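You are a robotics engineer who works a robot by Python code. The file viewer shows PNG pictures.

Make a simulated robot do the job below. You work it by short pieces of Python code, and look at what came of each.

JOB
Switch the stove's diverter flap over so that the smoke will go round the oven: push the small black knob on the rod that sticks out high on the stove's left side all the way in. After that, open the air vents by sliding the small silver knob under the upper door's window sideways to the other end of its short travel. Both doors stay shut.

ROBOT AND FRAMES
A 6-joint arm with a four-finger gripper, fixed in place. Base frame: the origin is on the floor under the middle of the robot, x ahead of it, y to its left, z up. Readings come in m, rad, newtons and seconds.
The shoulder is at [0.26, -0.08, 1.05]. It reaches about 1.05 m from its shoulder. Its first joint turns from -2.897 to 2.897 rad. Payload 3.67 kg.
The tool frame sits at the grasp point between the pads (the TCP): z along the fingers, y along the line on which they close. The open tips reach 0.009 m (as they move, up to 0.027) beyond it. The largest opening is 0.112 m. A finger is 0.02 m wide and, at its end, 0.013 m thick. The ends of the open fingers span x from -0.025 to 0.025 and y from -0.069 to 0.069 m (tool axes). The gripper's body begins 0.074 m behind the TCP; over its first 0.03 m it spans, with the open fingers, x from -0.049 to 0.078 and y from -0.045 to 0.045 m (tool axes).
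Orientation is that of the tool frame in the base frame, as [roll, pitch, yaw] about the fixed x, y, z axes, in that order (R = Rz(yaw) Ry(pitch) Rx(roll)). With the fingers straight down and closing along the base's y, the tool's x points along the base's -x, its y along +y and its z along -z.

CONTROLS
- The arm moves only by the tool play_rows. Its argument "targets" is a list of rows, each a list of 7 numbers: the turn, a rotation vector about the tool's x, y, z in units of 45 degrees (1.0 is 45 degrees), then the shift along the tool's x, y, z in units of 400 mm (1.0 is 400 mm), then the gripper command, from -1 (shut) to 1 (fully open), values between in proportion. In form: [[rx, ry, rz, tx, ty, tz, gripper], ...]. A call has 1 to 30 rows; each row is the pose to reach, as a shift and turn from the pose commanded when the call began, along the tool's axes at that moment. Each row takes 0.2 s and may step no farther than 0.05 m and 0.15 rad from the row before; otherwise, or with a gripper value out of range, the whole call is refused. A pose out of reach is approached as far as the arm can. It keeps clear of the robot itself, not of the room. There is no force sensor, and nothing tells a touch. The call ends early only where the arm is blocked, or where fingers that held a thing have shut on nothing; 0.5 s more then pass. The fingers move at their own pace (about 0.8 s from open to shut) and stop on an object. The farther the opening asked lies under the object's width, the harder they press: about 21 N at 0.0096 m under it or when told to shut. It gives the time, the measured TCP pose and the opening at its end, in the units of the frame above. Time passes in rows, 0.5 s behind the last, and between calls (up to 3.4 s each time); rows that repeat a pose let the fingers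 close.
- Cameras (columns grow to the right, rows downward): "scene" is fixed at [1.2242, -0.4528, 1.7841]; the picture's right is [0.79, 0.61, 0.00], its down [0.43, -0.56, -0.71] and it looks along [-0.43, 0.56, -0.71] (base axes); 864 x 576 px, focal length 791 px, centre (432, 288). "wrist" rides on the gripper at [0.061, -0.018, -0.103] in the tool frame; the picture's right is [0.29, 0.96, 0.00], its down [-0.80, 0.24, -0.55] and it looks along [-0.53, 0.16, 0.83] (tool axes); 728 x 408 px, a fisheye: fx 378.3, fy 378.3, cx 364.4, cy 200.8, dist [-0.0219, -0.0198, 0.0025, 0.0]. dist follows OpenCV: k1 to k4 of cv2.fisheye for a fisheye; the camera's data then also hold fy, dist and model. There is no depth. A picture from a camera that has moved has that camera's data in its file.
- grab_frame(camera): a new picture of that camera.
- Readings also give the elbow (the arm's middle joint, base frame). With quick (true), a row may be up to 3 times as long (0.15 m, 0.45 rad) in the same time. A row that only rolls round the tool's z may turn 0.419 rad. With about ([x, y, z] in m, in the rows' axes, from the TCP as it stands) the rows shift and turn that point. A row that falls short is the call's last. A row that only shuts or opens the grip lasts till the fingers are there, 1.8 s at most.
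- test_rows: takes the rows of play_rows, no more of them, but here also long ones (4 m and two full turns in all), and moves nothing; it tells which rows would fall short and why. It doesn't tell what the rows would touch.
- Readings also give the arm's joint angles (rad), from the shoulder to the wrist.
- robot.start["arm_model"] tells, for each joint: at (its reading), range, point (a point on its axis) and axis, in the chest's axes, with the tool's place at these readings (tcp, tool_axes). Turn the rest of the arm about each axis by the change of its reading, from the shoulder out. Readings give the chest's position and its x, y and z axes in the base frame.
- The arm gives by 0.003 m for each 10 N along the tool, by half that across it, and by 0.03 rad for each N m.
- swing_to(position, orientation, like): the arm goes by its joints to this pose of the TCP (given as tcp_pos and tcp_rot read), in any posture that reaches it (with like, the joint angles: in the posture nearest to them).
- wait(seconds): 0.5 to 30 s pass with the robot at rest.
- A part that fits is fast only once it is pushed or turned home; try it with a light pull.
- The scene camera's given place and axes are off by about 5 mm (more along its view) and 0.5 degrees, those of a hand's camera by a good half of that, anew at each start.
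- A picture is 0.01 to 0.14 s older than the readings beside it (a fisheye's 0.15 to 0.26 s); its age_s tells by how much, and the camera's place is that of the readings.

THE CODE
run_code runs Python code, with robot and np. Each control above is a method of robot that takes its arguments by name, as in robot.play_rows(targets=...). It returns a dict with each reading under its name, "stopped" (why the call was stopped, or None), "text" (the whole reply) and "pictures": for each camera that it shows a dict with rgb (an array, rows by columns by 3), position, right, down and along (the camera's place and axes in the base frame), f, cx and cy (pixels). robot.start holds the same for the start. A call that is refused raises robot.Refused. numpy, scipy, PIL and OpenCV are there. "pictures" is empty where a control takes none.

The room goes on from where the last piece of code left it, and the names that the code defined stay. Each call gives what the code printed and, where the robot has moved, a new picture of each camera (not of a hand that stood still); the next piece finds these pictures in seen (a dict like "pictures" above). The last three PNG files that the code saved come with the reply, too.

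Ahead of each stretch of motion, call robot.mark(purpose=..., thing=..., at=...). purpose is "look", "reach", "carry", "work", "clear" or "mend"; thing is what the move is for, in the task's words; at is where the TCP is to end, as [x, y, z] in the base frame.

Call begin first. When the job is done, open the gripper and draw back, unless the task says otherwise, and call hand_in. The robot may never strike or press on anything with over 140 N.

Request:
begin()

```text
The code runs in /workdir/runs/start0.
clock: 0.0
tcp_pos: [0.4129, 0.1139, 1.1535]
tcp_rot: [3.138, -0.001, -3.14]
finger_gap: 0.1116
joint angles: [-1.194, -0.421, 0.0, 2.262, 0.0, 1.299, 1.192]
elbow: [0.2108, -0.2104, 1.4536]
chest position: [0.2624, 0.0, 1.0495]
chest axes: [[1.0, 0.0, -0.0011], [0.0, 1.0, 0.0003], [0.0011, -0.0003, 1.0]]
at 0 s; pictures: scene, wrist
```

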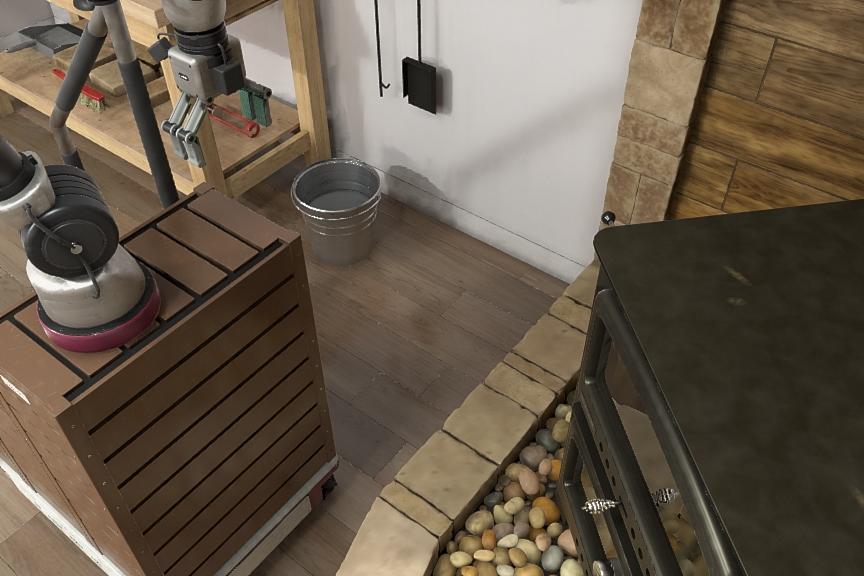

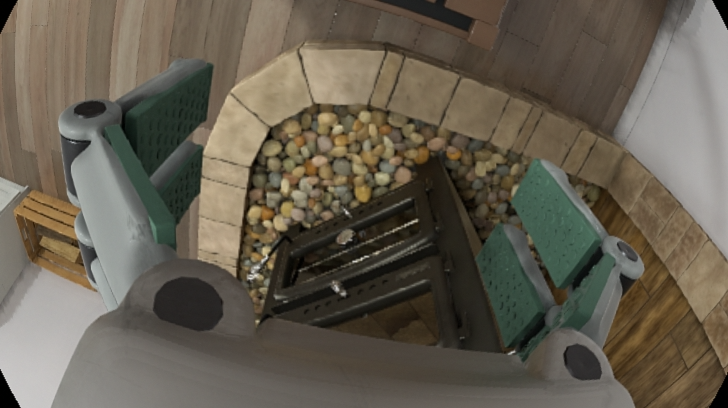

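```python
from PIL import Image
import cv2, json
s=robot.start
print(s.keys())
print(s['text'])
for k,v in s['pictures'].items():
    print(k,{a:(b if a!='rgb' else b.shape) for a,b in v.items()})
print(s['arm_model'])
def save(rgb,name,box=None,sc=2):
    im=Image.fromarray(np.asarray(rgb).astype(np.uint8))
    if box: im=im.crop(box)
    im=im.resize((int(im.width*sc),int(im.height*sc)),Image.LANCZOS)
    im.save(name)
save(s['pictures']['scene']['rgb'],'a.png',(520,170,864,576),3)
save(s['pictures']['wrist']['rgb'],'b.png',(220,130,540,370),4)
```

```text
dict_keys(['stopped', 'text', 'clock', 'tcp_pos', 'tcp_rot', 'finger_gap', 'joint angles', 'elbow', 'chest position', 'chest axes', 'pictures', 'arm_model'])
clock: 0.0
tcp_pos: [0.4129, 0.1139, 1.1535]
tcp_rot: [3.138, -0.001, -3.14]
finger_gap: 0.1116
joint angles: [-1.194, -0.421, 0.0, 2.262, 0.0, 1.299, 1.192]
elbow: [0.2108, -0.2104, 1.4536]
chest position: [0.2624, 0.0, 1.0495]
chest axes: [[1.0, 0.0, -0.0011], [0.0, 1.0, 0.0003], [0.0011, -0.0003, 1.0]]
scene {'position': array([ 1.2242, -0.4528,  1.7841]), 'right': array([0.7924, 0.61  , 0.    ]), 'down': array([ 0.4322, -0.5614, -0.7057]), 'along': array([-0.4305,  0.5592, -0.7085]), 'f': 791.3, 'cx': 432.0, 'cy': 288.0, 'age_s': 0.096, 'rgb': (576, 864, 3)}
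wrist {'position': array([0.3529, 0.0971, 1.2578]), 'right': array([-0.2887,  0.9574,  0.0022]), 'down': array([0.7982, 0.2395, 0.5527]), 'along': array([ 0.5286,  0.1613, -0.8334]), 'f': 378.3, 'cx': 364.4, 'cy': 200.8, 'fy': 378.3, 'dist': array([-0.0219, -0.0198,  0.0025,  0.    ]), 'model': 'fisheye', 'age_s': 0.185, 'rgb': (408, 728, 3)}
{'at': [-1.19346, -0.4208, 0.0, 2.2623, 0.00087, 1.29922, 1.19293], 'range': [[-2.86234, 2.86234], [-1.46608, 2.05949], [0.0, 0.0], [0.03491, 2.56563], [-2.86234, 2.86234], [-2.00713, 2.00713], [-3.00197, 3.00197]], 'point': [[-0.001, -0.0797, -0.1489], [-0.0011, -0.0797, 0.0011], [-0.0204, -0.128, 0.1172], [-0.0519, -0.2066, 0.4044], [-0.0053, -0.0889, 0.4108], [0.1497, 0.1147, 0.3425], [0.1497, 0.1148, 0.2725]], 'axis': [[0.0011, -0.0003, -1.0], [-0.9297, 0.3684, -0.0011], [0.0, 0.0, 0.0], [-0.9297, 0.3684, -0.0011], [0.3553, 0.8957, -0.2673], [-0.9296, 0.3686, -0.0003], [0.0007, 0.0008, -1.0]], 'slides': [False, False, False, False, False, False, False], 'tcp': [0.1499, 0.1149, 0.106], 'tool_axes': [[-1.0, -0.0004, -0.0007], [-0.0004, 1.0, 0.0008], [0.0007, 0.0008, -1.0]]}
at 0 s; pictures: a.png, b.png
```

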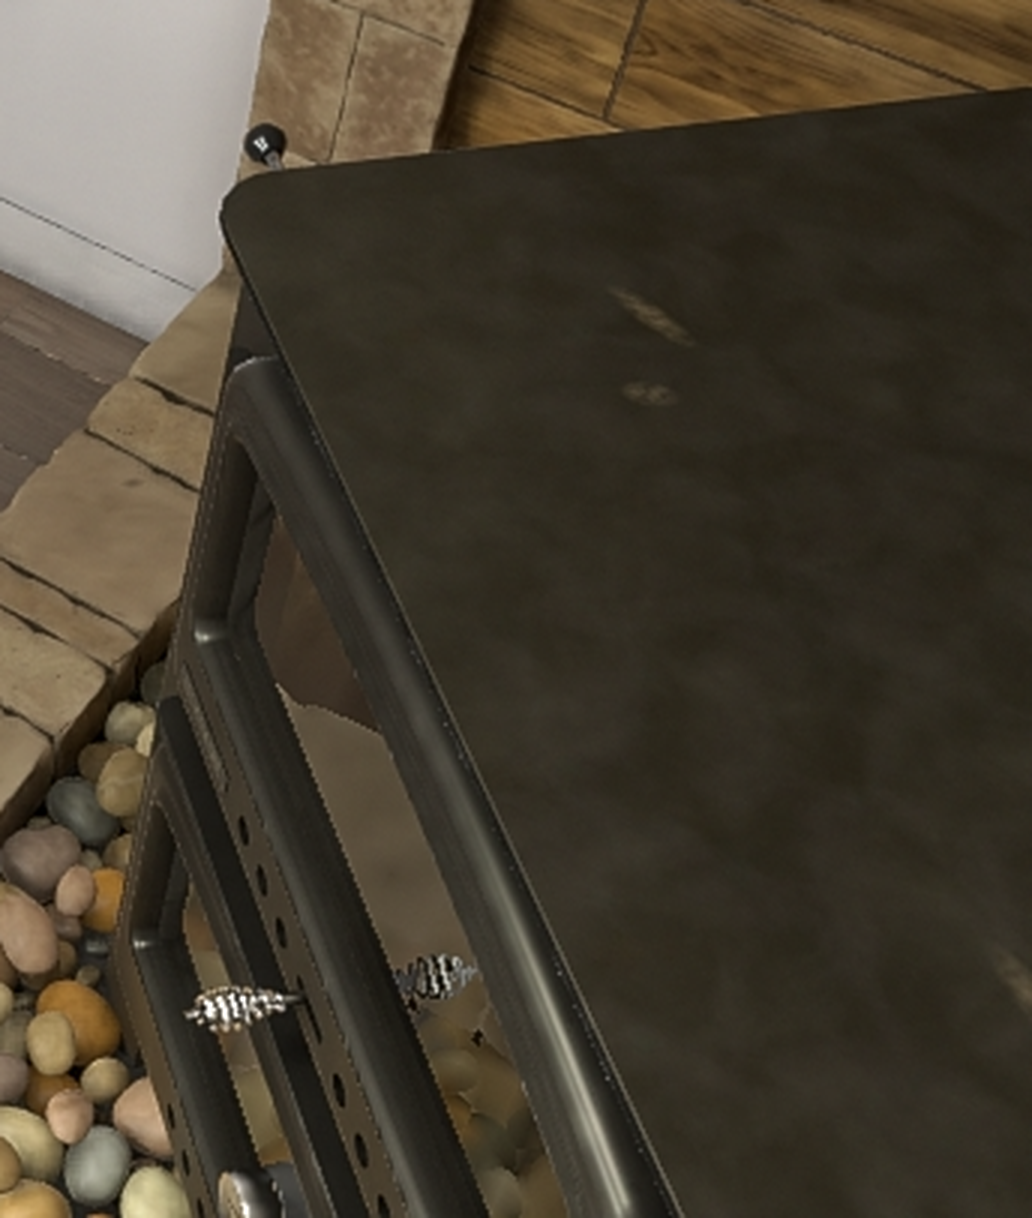

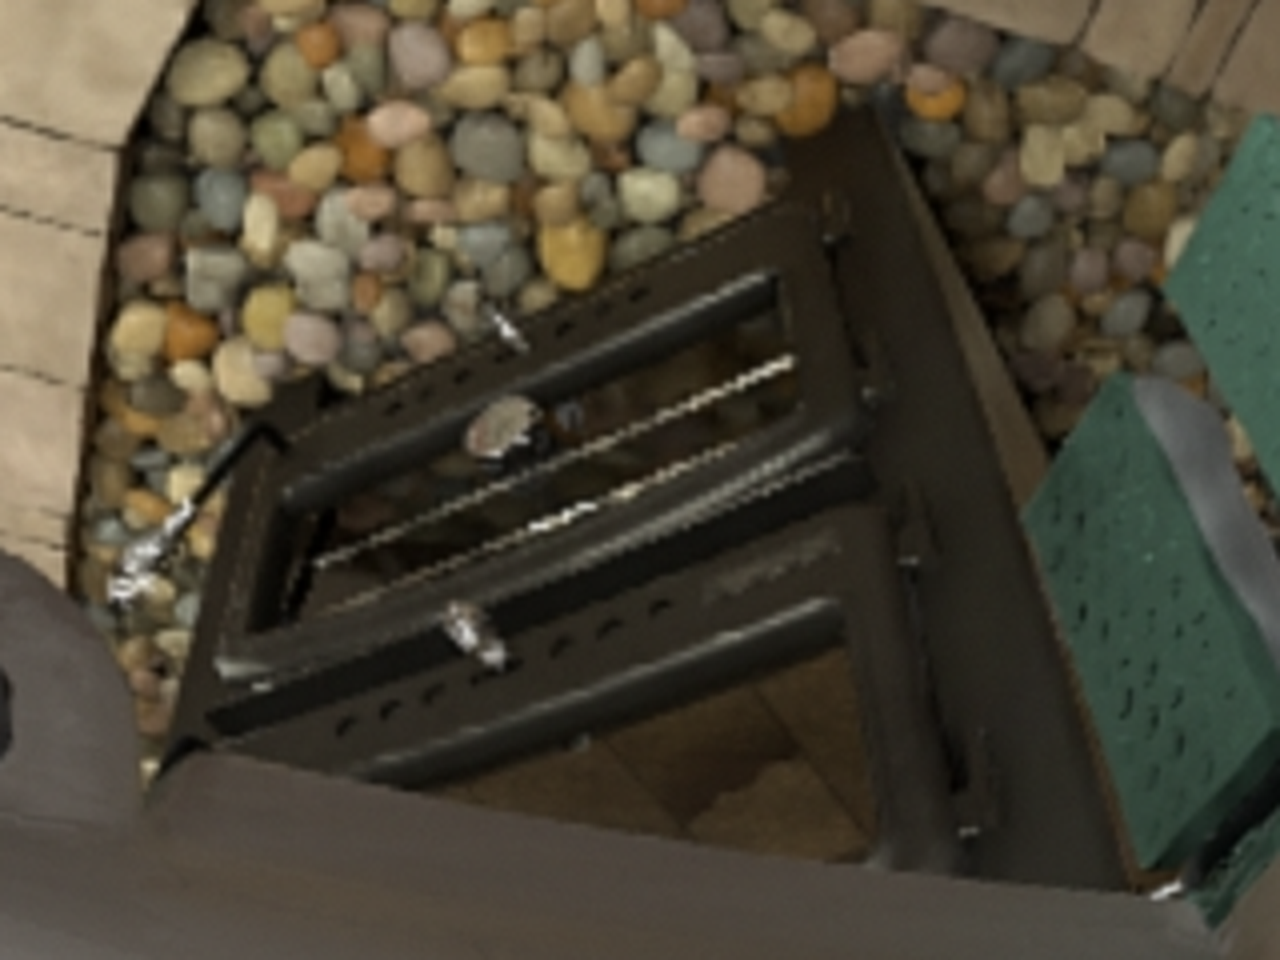

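```python
from scipy.spatial.transform import Rotation as Rot
np.set_printoptions(precision=4,suppress=True)
def camR(c):
    R=np.array([c['right'],c['down'],c['along']]).T
    u,_,vt=np.linalg.svd(R); return u@vt
def ray(c,u,v):
    if c.get('model')=='fisheye':
        x=(u-c['cx'])/c['f']; y=(v-c['cy'])/c['fy']
        td=np.hypot(x,y); k=c['dist']; t=td
        for _ in range(30):
            t=td/(1+k[0]*t**2+k[1]*t**4+k[2]*t**6+k[3]*t**8)
        d=np.array([np.sin(t)*x/max(td,1e-9),np.sin(t)*y/max(td,1e-9),np.cos(t)])
    else:
        d=np.array([(u-c['cx'])/c['f'],(v-c['cy'])/c['f'],1.]); d/=np.linalg.norm(d)
    return np.array(c['position']),camR(c)@d
def proj(c,P):
    p=camR(c).T@(np.array(P)-c['position'])
    if c.get('model')=='fisheye':
        r=np.hypot(p[0],p[1]); t=np.arctan2(r,p[2]); k=c['dist']
        td=t*(1+k[0]*t**2+k[1]*t**4+k[2]*t**6+k[3]*t**8)
        return np.array([c['cx']+c['f']*td*p[0]/r,c['cy']+c['fy']*td*p[1]/r])
    return np.array([c['cx']+c['f']*p[0]/p[2],c['cy']+c['f']*p[1]/p[2]])
def tri(obs):
    A=np.zeros((3,3));b=np.zeros(3)
    for c,u,v in obs:
        o,d=ray(c,u,v);M=np.eye(3)-np.outer(d,d);A+=M;b+=M@o
    P=np.linalg.solve(A,b)
    return P,[proj(c,P)-[u,v] for c,u,v in obs]
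def grab(cam,n=8):
    fs=[robot.grab_frame(camera=cam) for _ in range(n)]
    ps=[f['pictures'][cam] for f in fs]
    c=dict(ps[-1]); c['rgb']=np.mean([p['rgb'].astype(float) for p in ps],0)
    return c
S0=grab('scene');W0=grab('wrist')
print(S0['position'],W0['position'])
for n,a,b in [('base',(620,502.7),(345.7,296.3)),('tip',(582.3,508.3),(332.5,281.3)),('mid',(598,506),(337,287)),('winBL',(588,381),(429,281)),('lowwinBL',(568,484),(413,198)),('thermo',(601,570),(345,237))]:
    print(n,tri([(S0,*a),(W0,*b)]))
def saveg(rgb,name,box=None,sc=2,g=0.6):
    save(255*(np.clip(np.asarray(rgb,float),0,255)/255)**g,name,box,sc)
saveg(S0['rgb'],'a.png',(560,420,700,576),7)
saveg(S0['rgb'],'b.png',(570,190,670,320),8)
saveg(W0['rgb'],'c.png',(290,250,400,330),10)
```

```text
[ 1.2242 -0.4528  1.7841] [0.3529 0.0971 1.2578]
base (array([1.0604, 0.2645, 0.6083]), [array([-1.3513,  1.3658]), array([0.9095, 0.8367])])
tip (array([1.0162, 0.2187, 0.608 ]), [array([-1.1075,  1.031 ]), array([0.7428, 0.6812])])
mid (array([1.0342, 0.236 , 0.608 ]), [array([-1.9091,  1.8255]), array([1.2745, 1.1764])])
winBL (array([0.9053, 0.4212, 0.6547]), [array([-0.4001,  0.5041]), array([0.3705, 0.3299])])
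lowwinBL (array([0.9092, 0.4243, 0.3015]), [array([-1.2568,  1.1783]), array([0.8863, 0.8037])])
thermo (array([1.0639, 0.2588, 0.3702]), [array([-3.5853,  3.0428]), array([2.0988, 1.9622])])
at 0 s; pictures: a.png, b.png, c.png
```

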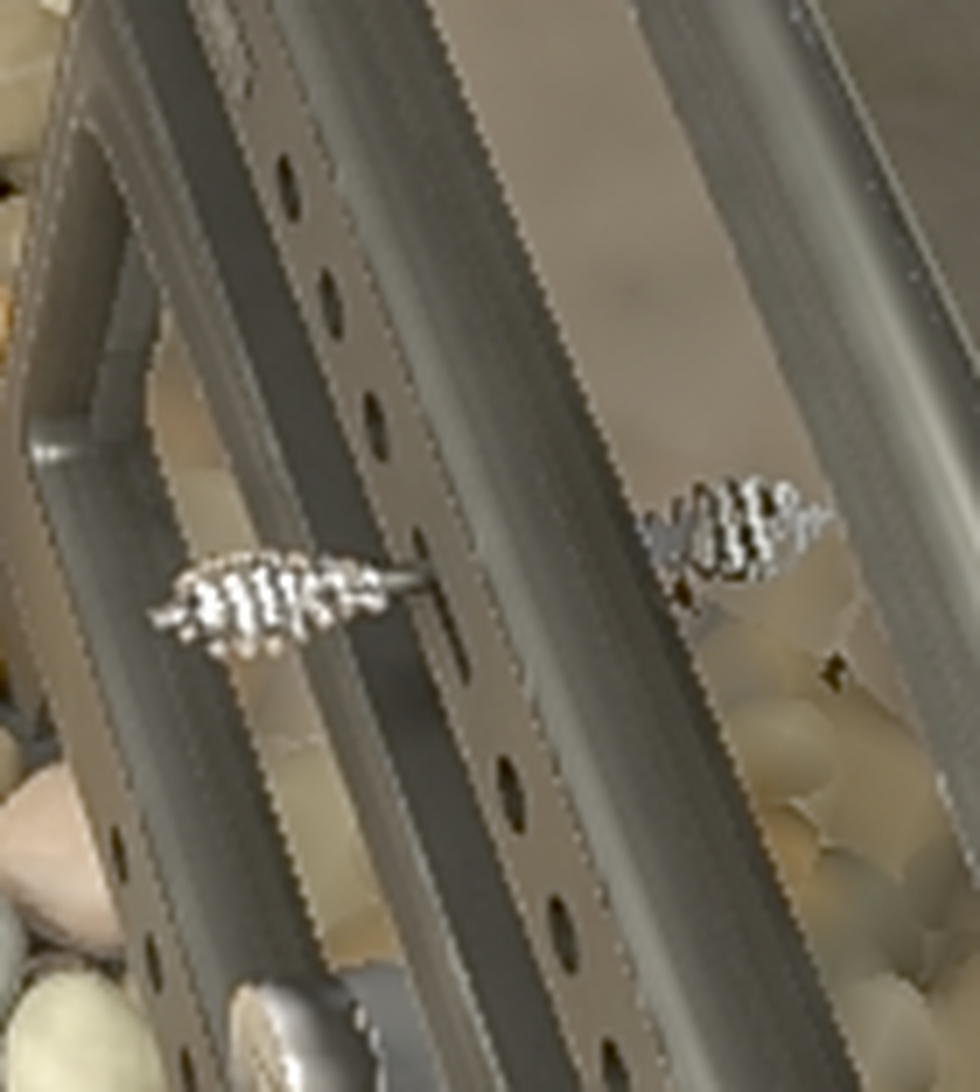

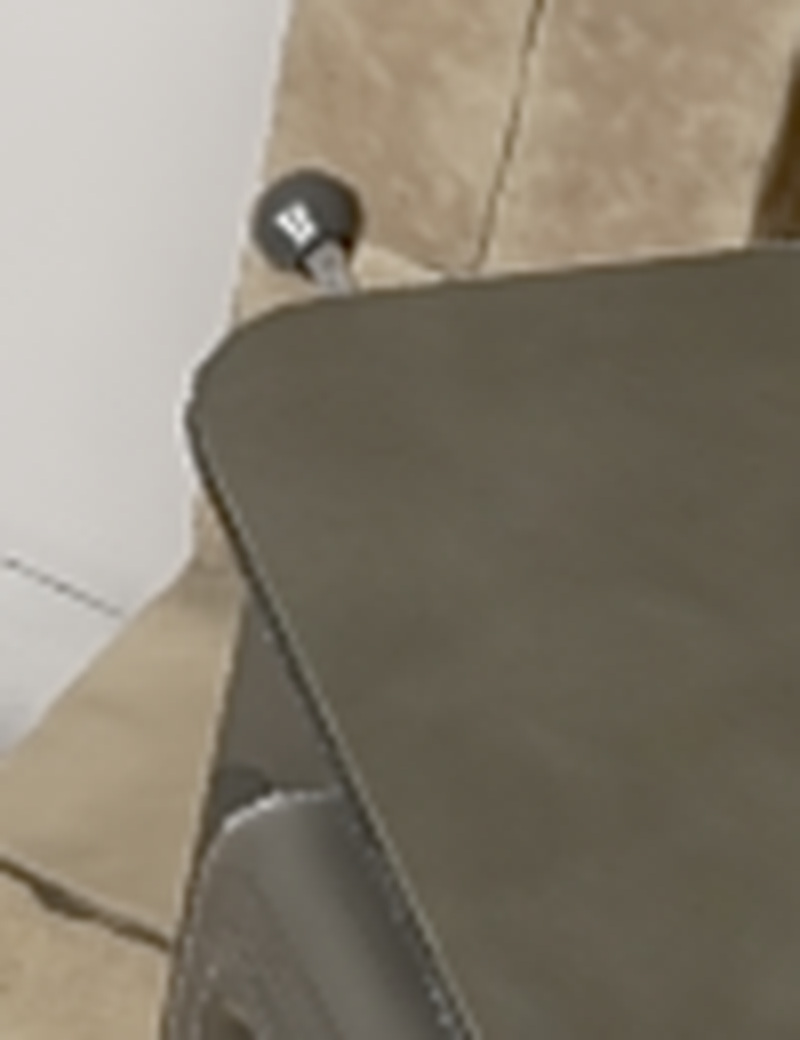

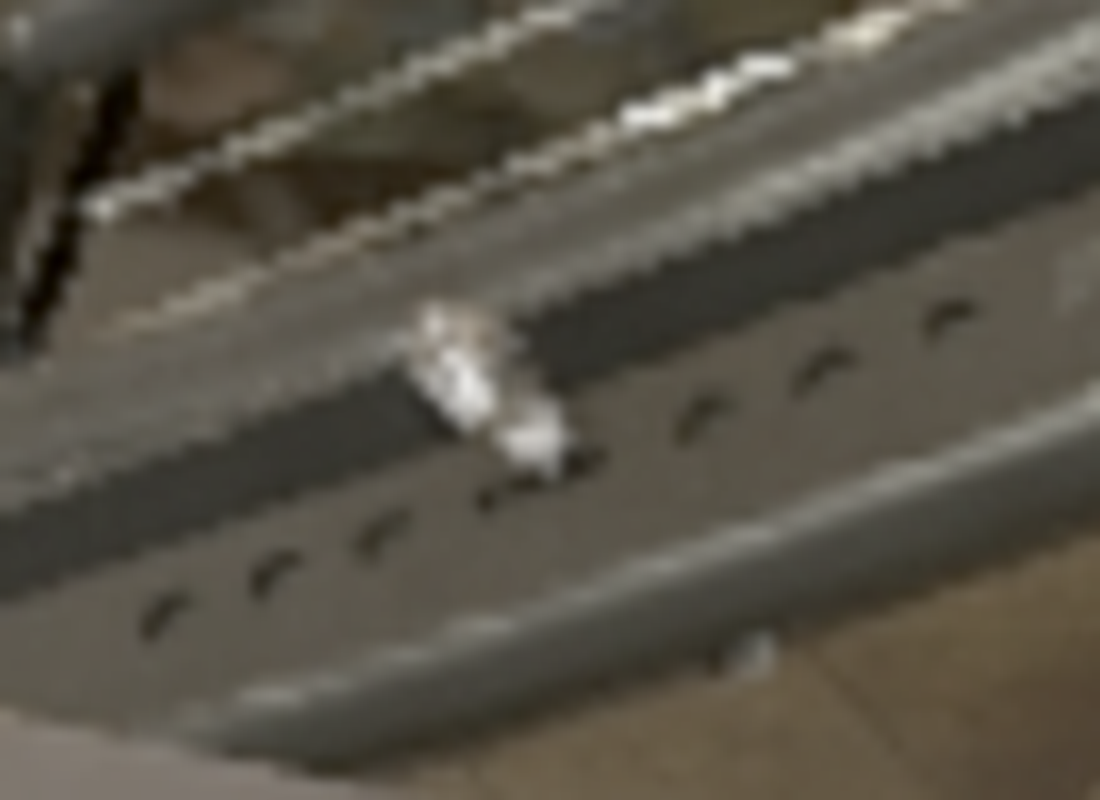

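```python
sa=[(288,187),(331,305),(374,427),(417,530),(467,685),(511,795),(562,935),(613,1075)]
wa=[(950,322),(825,372),(703,420),(603,458),(480,502),(383,535),(277,578),(166,620)]
H=[]
for a,b in zip(sa,wa):
    P,e=tri([(S0,560+a[0]/7,420+a[1]/7),(W0,290+b[0]/10,250+b[1]/10)]);H.append(P);print(P,e)
H=np.array(H)
d=H[-1]-H[0];print(d/np.linalg.norm(d),np.degrees(np.arctan2(d[1],d[0])))
def onz(c,u,v,z):
    o,d=ray(c,u,v);return o+d*(z-o[2])/d[2]
def onplane(c,u,v,p,n):
    o,d=ray(c,u,v);return o+d*np.dot(np.array(p)-o,n)/np.dot(d,n)
Hs=np.array([onz(S0,560+a[0]/7,420+a[1]/7,0.608) for a in sa]);print(Hs)
d=Hs[-1]-Hs[0];print(np.degrees(np.arctan2(d[1],d[0])), (Hs-Hs[0])@d/np.linalg.norm(d))
print('knob base',(onz(S0,560+432/7,420+578/7,0.608)-Hs[0])@d/np.linalg.norm(d))
# top edges
for z in (1.0,1.05,1.1):
    a=onz(S0,570+205/8,190+470/8,z);b=onz(S0,520+680/3,170+1215/3,z)
    c=onz(S0,570+330/8,190+295/8,z);e=onz(S0,863,170+88/3,z)
    print(z,a,b,np.degrees(np.arctan2(*(b-a)[1::-1])),c,e,np.degrees(np.arctan2(*(e-c)[1::-1])))
for z in (0.85,0.9,0.95,1.0,1.05):
    P=onz(S0,570+307/8,190+222/8,z);print(P,'diam',np.dot(P-S0['position'],S0['along'])*13.5/791.3)
```

```text
[0.9825 0.3432 0.6073] [array([-0.9052,  0.99  ]), array([0.6995, 0.6356])]
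[1.0076 0.3189 0.608 ] [array([-0.9697,  1.0354]), array([0.7181, 0.6551])]
[1.0325 0.2946 0.6089] [array([-0.9895,  1.0327]), array([0.7025, 0.6428])]
[1.0538 0.2749 0.6094] [array([-1.3335,  1.364 ]), array([0.9115, 0.8379])]
[1.0821 0.2488 0.6068] [array([-0.9238,  0.9256]), array([0.6035, 0.5541])]
[1.1029 0.2286 0.6075] [array([-1.4196,  1.3938]), array([0.892 , 0.8228])]
[1.128  0.2051 0.6083] [array([-1.2538,  1.2111]), array([0.7565, 0.6975])]
[1.152  0.1801 0.6115] [array([-1.5421,  1.4606]), array([0.8909, 0.8233])]
[ 0.7205 -0.6933  0.0177] -43.89767618060984
[[0.9829 0.3455 0.608 ]
 [1.0079 0.3218 0.608 ]
 [1.0327 0.2979 0.608 ]
 [1.0542 0.2794 0.608 ]
 [1.0826 0.2505 0.608 ]
 [1.1036 0.2318 0.608 ]
 [1.1286 0.2083 0.608 ]
 [1.1526 0.1855 0.608 ]]
-43.30476931732638 [0.     0.0345 0.0689 0.0972 0.1378 0.1658 0.2002 0.2332]
knob base 0.10995154393700128
1.0 [0.8888 0.3775 1.    ] [1.2578 0.0335 1.    ] -42.99139178314345 [0.8832 0.4353 1.    ] [1.1652 0.7361 1.    ] 46.84408295787097
1.05 [0.9102 0.3246 1.05  ] [1.2557 0.0025 1.05  ] -42.99139178314344 [0.905  0.3787 1.05  ] [1.169  0.6603 1.05  ] 46.84408295787097
1.1 [0.9316 0.2716 1.1   ] [ 1.2535 -0.0285  1.1   ] -42.99139178314344 [0.9267 0.3221 1.1   ] [1.1728 0.5845 1.1   ] 46.844082957870945
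[0.8015 0.6247 0.85  ] diam 0.02467494585831794
[0.8242 0.567  0.9   ] diam 0.023354158691081137
[0.8468 0.5094 0.95  ] diam 0.022033371523844335
[0.8694 0.4517 1.    ] diam 0.020712584356607534
[0.892 0.394 1.05 ] diam 0.019391797189370733
at 0 s; pictures: none, as the robot has not moved
```

```python
from scipy.optimize import least_squares
from scipy.spatial.transform import Slerp
am=s['arm_model'];CP=np.array(s['chest position']);CA=np.array(s['chest axes']).T
q0=np.array(am['at'])
def fk(q,allp=False):
    R=np.eye(3);t=np.zeros(3);pts=[]
    for i in range(7):
        a=np.array(am['axis'][i]);p=np.array(am['point'][i])
        pts.append(CP+CA@(R@p+t))
        if np.linalg.norm(a)<.5: continue
        Ri=Rot.from_rotvec(a/np.linalg.norm(a)*(q[i]-q0[i])).as_matrix()
        t=R@(p-Ri@p)+t;R=R@Ri
    P=CP+CA@(R@np.array(am['tcp'])+t);RR=CA@R@np.array(am['tool_axes']).T
    return (P,RR,pts) if allp else (P,RR)
def ik(P,R,qs):
    idx=[0,1,3,4,5,6]
    def f(x):
        q=np.zeros(7);q[idx]=x;p,r=fk(q)
        return np.r_[p-P,0.3*Rot.from_matrix(r@R.T).as_rotvec()]
    r=least_squares(f,np.array(qs)[idx]);q=np.zeros(7);q[idx]=r.x;return q,np.linalg.norm(r.fun)
ang=np.radians(-43.2);U=np.array([np.cos(ang),np.sin(ang),0]);N=np.array([-np.sin(ang),np.cos(ang),0]);Z=np.array([0,0,1.])
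O=np.array([1.068,0.263,0])
def st(P): P=np.array(P)-O;return np.array([P@U,P@N,P[2]])
def wd(u,n,z): return O+u*U+n*N+z*Z
def ori(az,el,roll=0):
    az,el=np.radians([az,el]);z=np.array([np.cos(el)*np.cos(az),np.cos(el)*np.sin(az),np.sin(el)])
    y=np.array([-np.sin(az),np.cos(az),0]);x=np.cross(y,z)
    return np.array([x,y,z]).T@Rot.from_euler('z',roll,degrees=True).as_matrix()
for az in (20,30,40):
  for el in (-30,-45,-55):
    print('black',az,el,*ik(np.array([0.765,0.66,0.85]),ori(az,el),q0), ik(np.array([0.765,0.66,0.85])+0.13*U,ori(az,el),q0)[0])
for az in (25,35,47):
  for el in (-30,-45,-55):
    print('silver',az,el,*ik(wd(-0.04,-0.04,0.608),ori(az,el),q0))
for z in (0.8,0.85,0.88): print(st(onz(S0,570+307/8,190+222/8,z)))
print('door top left',st(onplane(S0,570+225/8,190+828/8,O,N)))
for z in (0.9,0.92,0.94):print(st(onz(S0,570+205/8,190+470/8,z)),st(onz(S0,570+330/8,190+295/8,z)))
for n in (0.02,0.03,0.04):print(st(onplane(W0,220+1130/4,130+880/4,wd(0,n,0),N)),st(onplane(S0,570+243/8,190+600/8,wd(0,n,0),N)))
```

```text
black 20 -30 [-1.116   1.178   0.      1.2309 -1.7824  0.662   2.2859] 1.1248050340901393e-12 [-0.9501  1.146   0.      0.9743  1.6795 -0.5151 -1.3652]
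black 20 -45 [-1.1396  1.1846  0.      1.0637 -1.1266  0.5902  1.6711] 4.320624611593783e-09 [-0.8637  1.1477  0.      0.8753 -3.9004 -0.5304  4.2076]
black 20 -55 [-1.1434  1.2554  0.      0.7928 -0.6458  0.7475  1.2001] 4.411479250859518e-08 [-0.9793  1.1626  0.      0.9928 -0.6691  0.5763  1.1243]
black 30 -30 [-1.0475  1.1277  0.      1.327  -2.116   0.5314  2.4652] 2.1186678726293924e-14 [-0.837   1.0824  0.      1.3974  3.8037  0.4494 -3.593 ]
black 30 -45 [-1.0959  1.128   0.      1.1937 -1.2878  0.4102  1.6913] 1.207522534652014e-13 [-0.8945  1.0692  0.      1.3262 -1.5861  0.2593  1.8551]
black 30 -55 [-1.1219  1.1969  0.      0.9126 -0.6122  0.597   1.0354] 1.410613071896706e-08 [-0.9576  1.1309  0.      1.0475 -0.5711  0.4625  0.8848]
black 40 -30 [-1.0591  1.1265  0.      1.0188  1.5037 -0.3115 -1.3137] 2.8878294770517487e-10 [-0.9198  1.0871  0.      1.1406  1.0084 -0.2271 -0.8843]
black 40 -45 [-1.0416  1.0925  0.      1.2755 -1.4964  0.2411  1.742 ] 5.637401809618754e-11 [-0.8158  1.0543  0.      1.345  -2.0147  0.0921  2.0998]
black 40 -55 [-1.1003  1.1651  0.      0.9642 -0.4959  0.4914  0.7804] 1.5402429816172558e-08 [-0.9369  1.1191  0.      1.0407 -0.3501  0.4066  0.5204]
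silver 25 -30 [-0.5336  1.4729  0.      1.2211  0.149  -0.6027 -0.0742] 3.7162975863873783e-09
silver 25 -45 [-0.5233  1.4208  0.      1.115   0.3351 -0.1879 -0.2679] 1.1033671872707592e-11
silver 25 -55 [-0.5073  1.4173  0.      1.097  -0.2099  0.0287  0.2683] 0.011284156722277531
silver 35 -30 [-0.4749  1.4723  0.      1.273  -0.1936 -0.656   0.0859] 1.3737258959783285e-10
silver 35 -45 [-0.4794  1.4138  0.      1.2349 -0.3164 -0.3024  0.2098] 1.5730173935065867e-09
silver 35 -55 [-0.46    1.4001  0.      1.2202 -0.7993 -0.1205  0.6719] 7.2607293193540564e-12
silver 47 -30 [-0.3936  1.4857  0.      1.2772 -0.5795 -0.7135  0.236 ] 2.997382097494483e-14
silver 47 -45 [-0.4012  1.4224  0.      1.2659 -0.8153 -0.4064  0.4677] 1.5158175352623138e-09
silver 47 -55 [-0.3741  1.4099  0.      1.2271 -1.3445 -0.2568  0.9638] 2.976233159047394e-09
[-0.4978  0.1078  0.8   ]
[-0.4419  0.0813  0.85  ]
[-0.4083  0.0653  0.88  ]
door top left [-0.251  -0.      0.8574]
[-0.3127  0.0087  0.9   ] [-0.3619  0.0519  0.9   ]
[-0.2919 -0.0009  0.92  ] [-0.34    0.0414  0.92  ]
[-0.2712 -0.0104  0.94  ] [-0.3182  0.0308  0.94  ]
[-0.3413  0.02    0.8878] [-0.3063  0.02    0.8672]
[-0.3403  0.03    0.8819] [-0.3272  0.03    0.8461]
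[-0.3392  0.04    0.876 ] [-0.3481  0.04    0.825 ]
at 0 s; pictures: none, as the robot has not moved
```

```python
P1=wd(-0.505,-0.06,0.86);R1=ori(14,-15)
q1,e=ik(P1,R1,np.array([-1.1,1.1,0,1.4,1.0,-0.8,-0.7]));print(P1,q1,e)
for t in np.linspace(0,1,9):
    p,r,pts=fk(q0+(q1-q0)*t,True);print(p,st(p),st(pts[5]))
for az in (5,10,15):
  for u in (-0.48,-0.37):
    print(az,u,*ik(wd(u,0.085,0.85),ori(az,-15),q1))
print(Rot.from_matrix(R1).as_euler('xyz'))
```

```text
[0.6588 0.565  0.86  ] [-1.3051  1.0595  0.      1.3681  1.3527 -1.0421 -0.7234] 5.793648829870084e-13
[0.4124 0.1149 1.1554] [-0.3765 -0.5568  1.1554] [-0.3763 -0.5569  1.3919]
[0.4199 0.241  1.144 ] [-0.4574 -0.4597  1.144 ] [-0.4061 -0.4956  1.3721]
[0.4362 0.3605 1.1333] [-0.5273 -0.3615  1.1333] [-0.439  -0.4371  1.3393]
[0.4654 0.4653 1.1178] [-0.5778 -0.2651  1.1178] [-0.4736 -0.3836  1.294 ]
[0.507  0.5477 1.0917] [-0.6039 -0.1765  1.0917] [-0.5089 -0.3372  1.2369]
[0.5559 0.6012 1.0513] [-0.6048 -0.104   1.0513] [-0.5433 -0.2995  1.1694]
[0.6039 0.6215 0.9965] [-0.5837 -0.0563  0.9965] [-0.5757 -0.2721  1.093 ]
[0.6412 0.6082 0.9306] [-0.5475 -0.0405  0.9306] [-0.6046 -0.256   1.0095]
[0.6588 0.565  0.86  ] [-0.505 -0.06   0.86 ] [-0.6288 -0.2521  0.9211]
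5 -0.48 [-1.1783  1.4391  0.      0.4807  1.6763 -1.0386 -1.3149] 6.479010518992286e-12
5 -0.37 [-1.0525  1.3196  0.      0.7527  1.5237 -0.9191 -1.1356] 1.6694387171002497e-08
10 -0.48 [-1.1732  1.3689  0.      0.6387  1.5872 -0.9479 -1.2167] 1.8777591825492542e-08
10 -0.37 [-1.0456  1.2767  0.      0.8556  1.4202 -0.8442 -1.0479] 3.721073058801087e-09
15 -0.48 [-1.1668  1.3173  0.      0.7585  1.4891 -0.8666 -1.1267] 1.480444829481693e-09
15 -0.37 [-1.0378  1.2421  0.      0.9433  1.3024 -0.7777 -0.9536] 1.2201865084774062e-09
[-3.1416  1.309  -2.8972]
at 0 s; pictures: none, as the robot has not moved
```

```python
robot.mark(purpose="reach",thing="small black knob on the rod",at=P1.tolist())
r=robot.swing_to(position=P1.tolist(),orientation=Rot.from_matrix(R1).as_euler('xyz').tolist(),like=q1.tolist())
print(r['text'])
S1=grab('scene');W1=grab('wrist')
saveg(W1['rgb'],'a.png',None,2,0.7)
```

```text
clock: 4.6
tcp_pos: [0.6587, 0.5659, 0.8606]
tcp_rot: [3.124, 1.305, -2.91]
finger_gap: 0.1116
joint angles: [-1.304, 1.051, 0.0, 1.377, 1.349, -1.037, -0.717]
elbow: [0.3594, 0.2927, 1.2281]
chest position: [0.2614, 0.002, 1.0487]
chest axes: [[1.0, 0.0, -0.0013], [0.0, 1.0, -0.0015], [0.0013, 0.0015, 1.0]]
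at 5 s; pictures: scene, wrist, a.png
```

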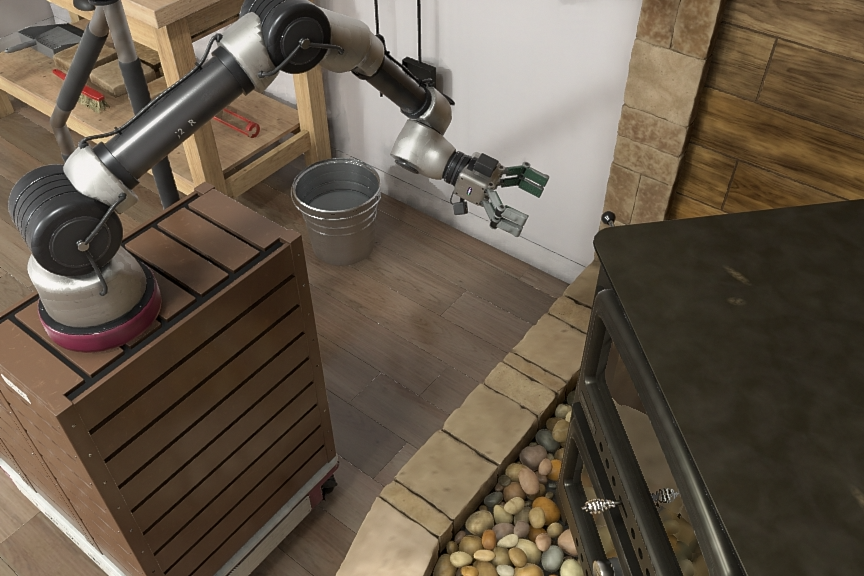

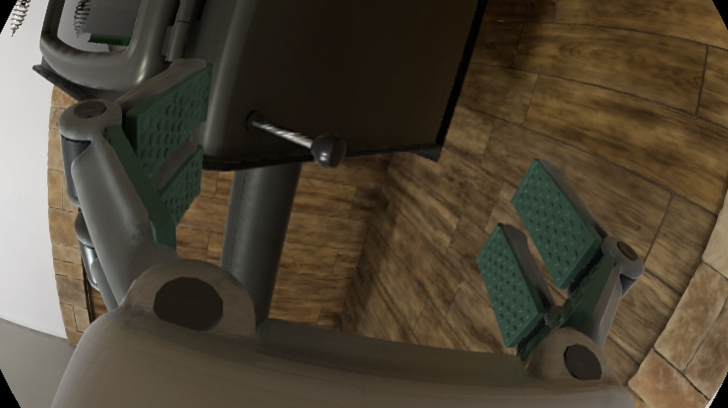

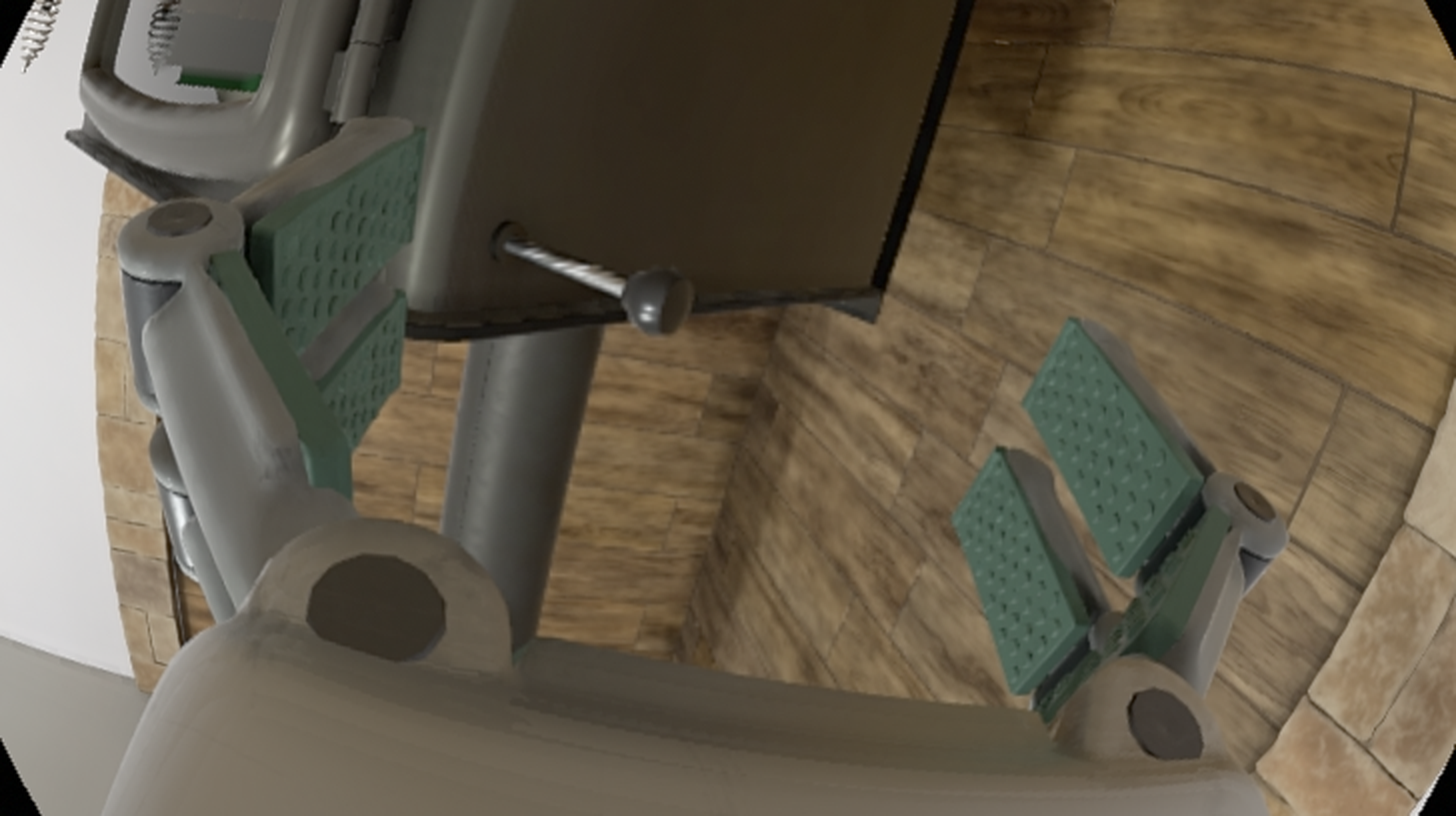

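```python
saveg(W1['rgb'],'a.png',(230,95,360,180),10,0.55)
saveg(S1['rgb'],'b.png',(430,140,630,250),6,0.8)
K,e=tri([(S0,570+307/8,190+222/8),(W1,658/2,301/2)]);print(K,st(K),e)
print('diam',np.linalg.norm(K-W1['position'])*34.5/378.3,np.dot(K-S0['position'],S0['along'])*13.5/791.3)
print('collar',st(onplane(W1,506/2,241/2,K,N)))
print('top edge',[st(onz(W1,a/2,b/2,0.91)) for a,b in [(450,340),(600,323),(750,307),(878,322)]])
Rm=Rot.from_euler('xyz',r['tcp_rot']).as_matrix();Pm=np.array(r['tcp_pos'])
for x in (-.025,.025):
    for y in (-.056,.056):
        p=Pm+Rm@[x,y,0.009];print(x,y,(proj(S1,p)-[430,140])*6,proj(W1,p)*2)
print(Rot.from_matrix(R1.T@Rm).as_rotvec(),Pm-P1)
```

```text
[0.813  0.5945 0.8807] [-0.4128  0.0671  0.8807] [array([ 0.2091, -2.0534]), array([-1.921 , -4.5489])]
diam 0.02537214948754716 0.023930977861402903
collar [-0.3349  0.0671  0.8826]
top edge [array([-0.3694,  0.0118,  0.91  ]), array([-0.3696,  0.1008,  0.91  ]), array([-0.3674,  0.2592,  0.91  ]), array([-0.4149,  0.3928,  0.91  ])]
-0.025 -0.056 [567.2722 420.5069] [406.2652 382.8808]
-0.025 0.056 [682.2864 208.9666] [949.4889 513.9895]
0.025 -0.056 [513.5157 531.7233] [433.9007 128.1019]
0.025 0.056 [628.2085 320.1885] [1065.9316  310.5592]
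[-0.0053  0.004   0.0034] [-0.0001  0.0009  0.0006]
at 5 s; pictures: a.png, b.png
```

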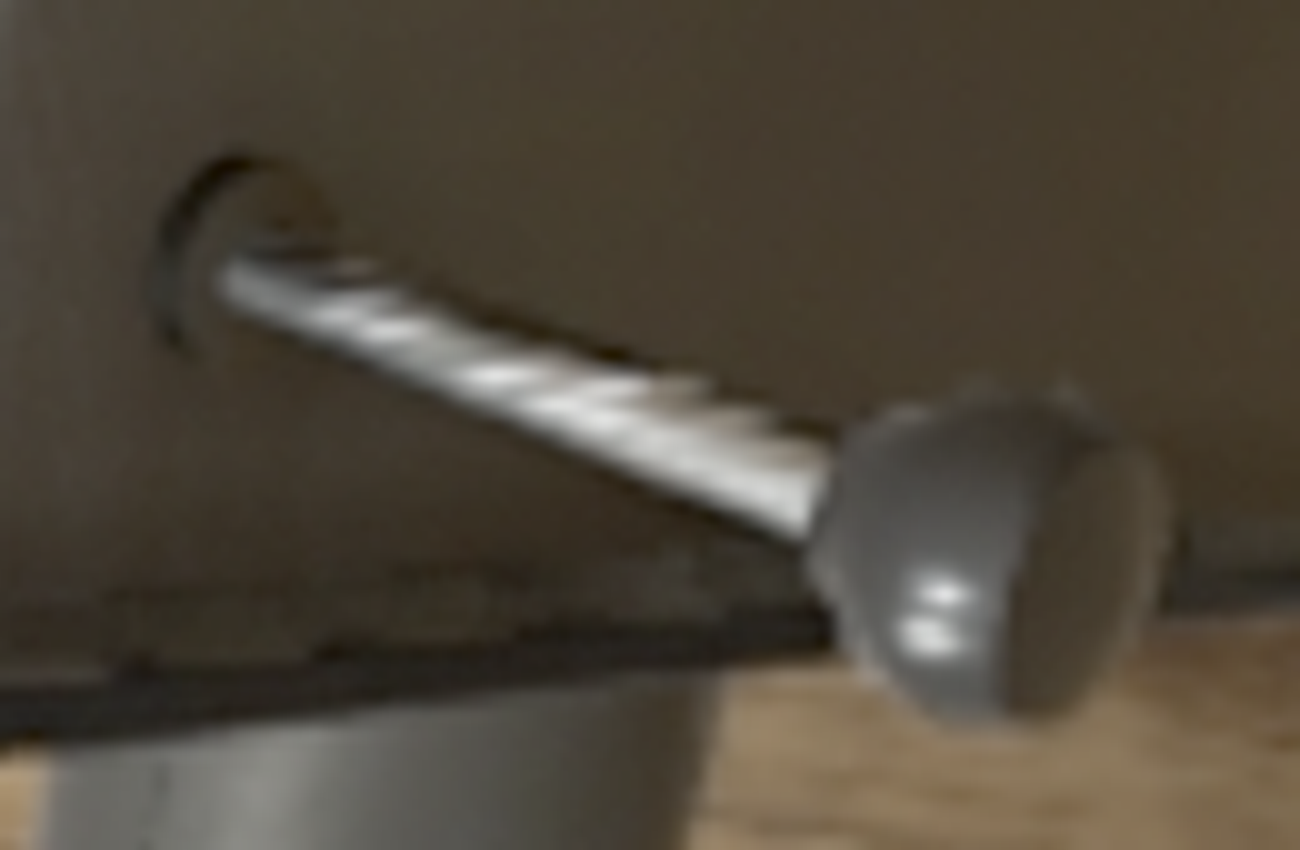

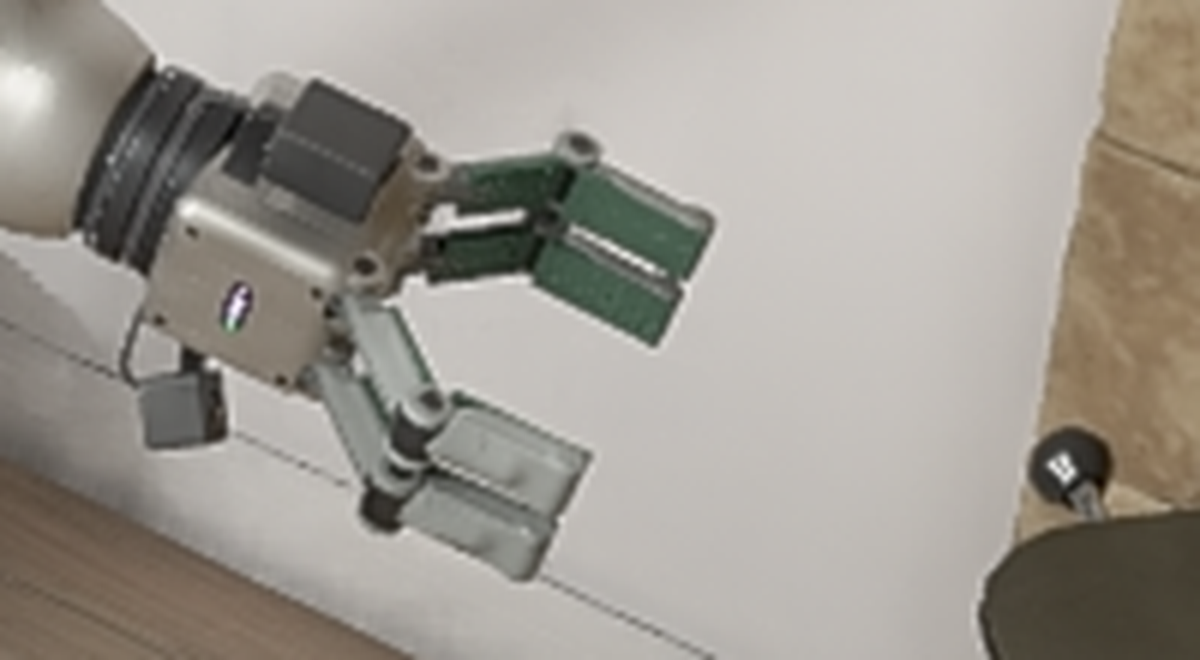

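```python
def adj(c,x):
    c=dict(c);R=camR(c);c['position']=np.array(c['position'])+R@x[:3]
    R=R@Rot.from_rotvec(x[3:6]).as_matrix();c['right'],c['down'],c['along']=R.T;return c
known=[]
for (x,y),so,wo in [((-.025,-.056),(592,455),(401,385)),((-.025,.056),(708,232),(952,521)),((.025,-.056),None,(425,128)),((.025,.056),(655,346),(1075,319))]:
    p=Pm+Rm@[x,y,0.009]
    if so: known.append((S1,p,430+so[0]/6,140+so[1]/6,0.8))
    known.append((W1,p,wo[0]/2,wo[1]/2,3))
tracks={'K':[(S0,570+307/8,190+222/8),(W1,230+99.3,95+55.9)]}
for i,(a,b) in enumerate(zip(sa,wa)): tracks['h%d'%i]=[(S0,560+a[0]/7,420+a[1]/7),(W0,290+b[0]/10,250+b[1]/10)]
def isw(c): return c.get('model')=='fisheye'
def ba():
    global XS,XW
    names=list(tracks);x0=np.r_[np.zeros(12),np.concatenate([tri(tracks[n])[0] for n in names])]
    def f(x):
        A=lambda c: adj(c,x[6:12] if isw(c) else x[:6])
        res=[x[:3]/[.005,.005,.008],x[3:6]/.007,x[6:9]/.0025,x[9:12]/.004]
        for c,p,u,v,sg in known: res.append((proj(A(c),p)-[u,v])/sg)
        for i,n in enumerate(names):
            for c,u,v in tracks[n]: res.append((proj(A(c),x[12+3*i:15+3*i])-[u,v])/0.8)
        return np.concatenate(res)
    o=least_squares(f,x0,x_scale=0.005);XS=o.x[:6];XW=o.x[6:12];print('cost',o.cost,XS,XW)
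    return {n:o.x[12+3*i:15+3*i] for i,n in enumerate(names)}
def A(c): return adj(c,XW if isw(c) else XS)
pts=ba()
for n,p in pts.items():print(n,p,st(p))
K=pts['K']
print('diam',np.linalg.norm(K-W1['position'])*34.5/378.3)
print('collar',st(onplane(A(W1),230+25.8,95+27.2,K,N)))
for z in (0.91,0.92,0.93,0.94):
    print(z,'top edge',[st(onz(A(W1),a/2,b/2,z)) for a,b in [(520,334),(600,323),(750,307)]],st(onz(A(S0),570+400/8,190+286/8,z)),st(onz(A(S0),863,170+88/3,z)),st(onz(A(S0),570+205/8,190+470/8,z)),st(onz(A(S0),520+680/3,170+1215/3,z)))
```

```text
cost 4.830079847412161 [-0.0019 -0.0027 -0.0022  0.0046 -0.005   0.0053] [-0.0003 -0.0014  0.0022 -0.0027  0.0031 -0.0017]
K [0.8033 0.5948 0.8815] [-0.4201  0.0607  0.8815]
h0 [0.9721 0.3407 0.6168] [-0.1231 -0.009   0.6168]
h1 [0.9972 0.3169 0.617 ] [-0.0885 -0.0092  0.617 ]
h2 [1.0219 0.2929 0.6175] [-0.054  -0.0098  0.6175]
h3 [1.0433 0.2737 0.6177] [-0.0253 -0.0091  0.6177]
h4 [1.0714 0.2475 0.6145] [ 0.013  -0.009   0.6145]
h5 [1.0923 0.228  0.615 ] [ 0.0417 -0.0089  0.615 ]
h6 [1.1173 0.2045 0.6153] [ 0.0759 -0.0089  0.6153]
h7 [1.1414 0.18   0.6182] [ 0.1103 -0.0102  0.6182]
diam 0.024561123529284162
collar [-0.3461  0.0607  0.8813]
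0.91 top edge [array([-0.3713,  0.0485,  0.91  ]), array([-0.3695,  0.1027,  0.91  ]), array([-0.368 ,  0.2603,  0.91  ])] [-0.3632  0.0581  0.91  ] [-0.3599  0.5021  0.91  ] [-0.314  -0.0005  0.91  ] [ 0.2535 -0.0002  0.91  ]
0.92 top edge [array([-0.3492,  0.0747,  0.92  ]), array([-0.3472,  0.1355,  0.92  ]), array([-0.3454,  0.3125,  0.92  ])] [-0.3522  0.0527  0.92  ] [-0.3489  0.4916  0.92  ] [-0.3035 -0.0053  0.92  ] [ 0.2575 -0.0049  0.92  ]
0.93 top edge [array([-0.3271,  0.1009,  0.93  ]), array([-0.3248,  0.1684,  0.93  ]), array([-0.3229,  0.3646,  0.93  ])] [-0.3412  0.0473  0.93  ] [-0.3379  0.4811  0.93  ] [-0.2931 -0.01    0.93  ] [ 0.2615 -0.0096  0.93  ]
0.94 top edge [array([-0.3049,  0.1271,  0.94  ]), array([-0.3025,  0.2012,  0.94  ]), array([-0.3003,  0.4168,  0.94  ])] [-0.3302  0.0419  0.94  ] [-0.327   0.4707  0.94  ] [-0.2826 -0.0148  0.94  ] [ 0.2655 -0.0144  0.94  ]
at 5 s; pictures: none, as the robot has not moved
```

```python
cmdP,cmdR=P1.copy(),R1.copy()
def rows_of(poses,g):
    gs=g if hasattr(g,'__len__') else [g]*len(poses)
    return [[*(Rot.from_matrix(cmdR.T@R).as_rotvec()/(np.pi/4)),*(cmdR.T@(P-cmdP)/0.4),float(gg)] for (P,R),gg in zip(poses,gs)]
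def play(poses,g):
    global cmdP,cmdR,Pm,Rm,r
    r=robot.play_rows(targets=[[float(v) for v in row] for row in rows_of(poses,g)])
    print(r['text'],'| stopped',r['stopped'])
    cmdP,cmdR=poses[-1][0].copy(),poses[-1][1].copy()
    Pm=np.array(r['tcp_pos']);Rm=Rot.from_euler('xyz',r['tcp_rot']).as_matrix()
    print('cmd',st(cmdP),'meas-cmd',st(Pm)-st(cmdP),'rot',Rot.from_matrix(cmdR.T@Rm).as_rotvec())
    return r
def ease(n): t=np.arange(1,n+1)/n;return t*t*(3-2*t)
def bez(ps,t):
    ps=[np.array(p) for p in ps]
    while len(ps)>1: ps=[a+(b-a)*t for a,b in zip(ps,ps[1:])]
    return ps[0]
Pc=K-R1@np.array([0,-0.024,0.012]);P2=Pc-0.016*U
print(st(Pc))
poses=[(bez([P1,P2-0.03*U,P2],t),R1) for t in ease(10)]
tr=robot.test_rows(targets=rows_of(poses+[(Pc+0.07*U,R1)],-1));print(tr['text'])
```

```text
[-0.4465  0.0639  0.8846]
every row is in reach
at 5 s; pictures: scene, wrist
```

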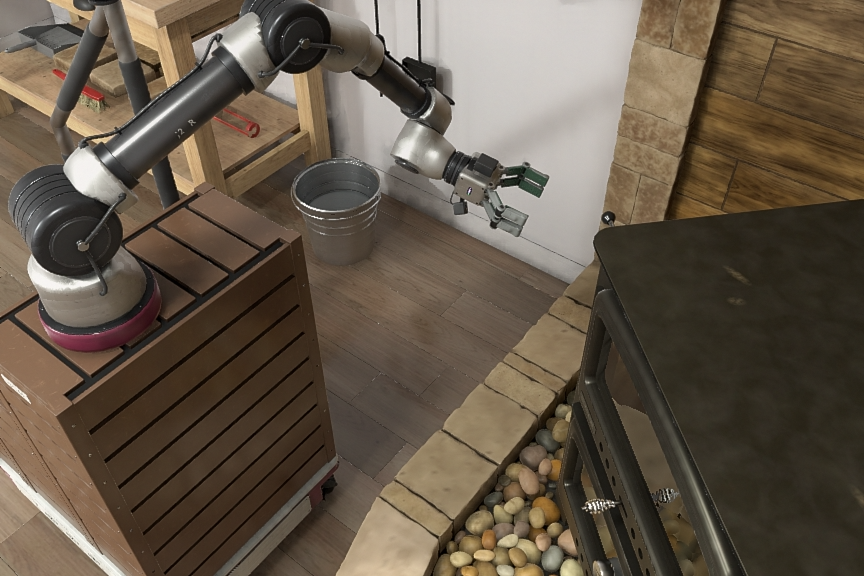

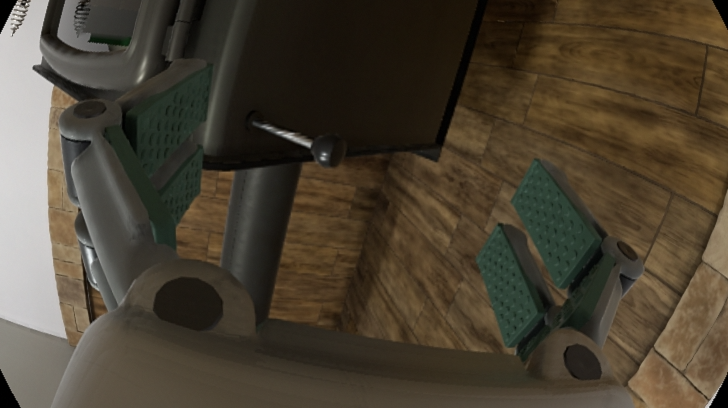

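```python
robot.mark(purpose="reach",thing="small black knob on the rod",at=P2.tolist())
play(poses,-1)
S2=grab('scene');W2=grab('wrist')
saveg(W2['rgb'],'a.png',None,2,0.6)
saveg(S2['rgb'],'b.png',(510,150,660,260),8,0.8)
print(proj(A(W2),K)*2)
```

```text
clock: 6.9
tcp_pos: [0.7754, 0.6259, 0.8854]
tcp_rot: [-3.135, 1.306, -2.891]
finger_gap: 0.0
joint angles: [-1.161, 1.189, 0.0, 0.937, 1.457, -0.881, -1.066]
elbow: [0.4223, 0.2958, 1.1694]
joints allow a turn about the tool's z of: [4.014, -1.92]
chest position: [0.2616, 0.0021, 1.0487]
chest axes: [[1.0, 0.0, -0.0015], [0.0, 1.0, -0.0017], [0.0015, 0.0017, 1.0]] | stopped None
cmd [-0.4625  0.0639  0.8846] meas-cmd [0.0008 0.0003 0.0008] rot [ 0.0006  0.003  -0.0016]
[530.9375 276.4358]
at 7 s; pictures: scene, wrist, a.png, b.png
```

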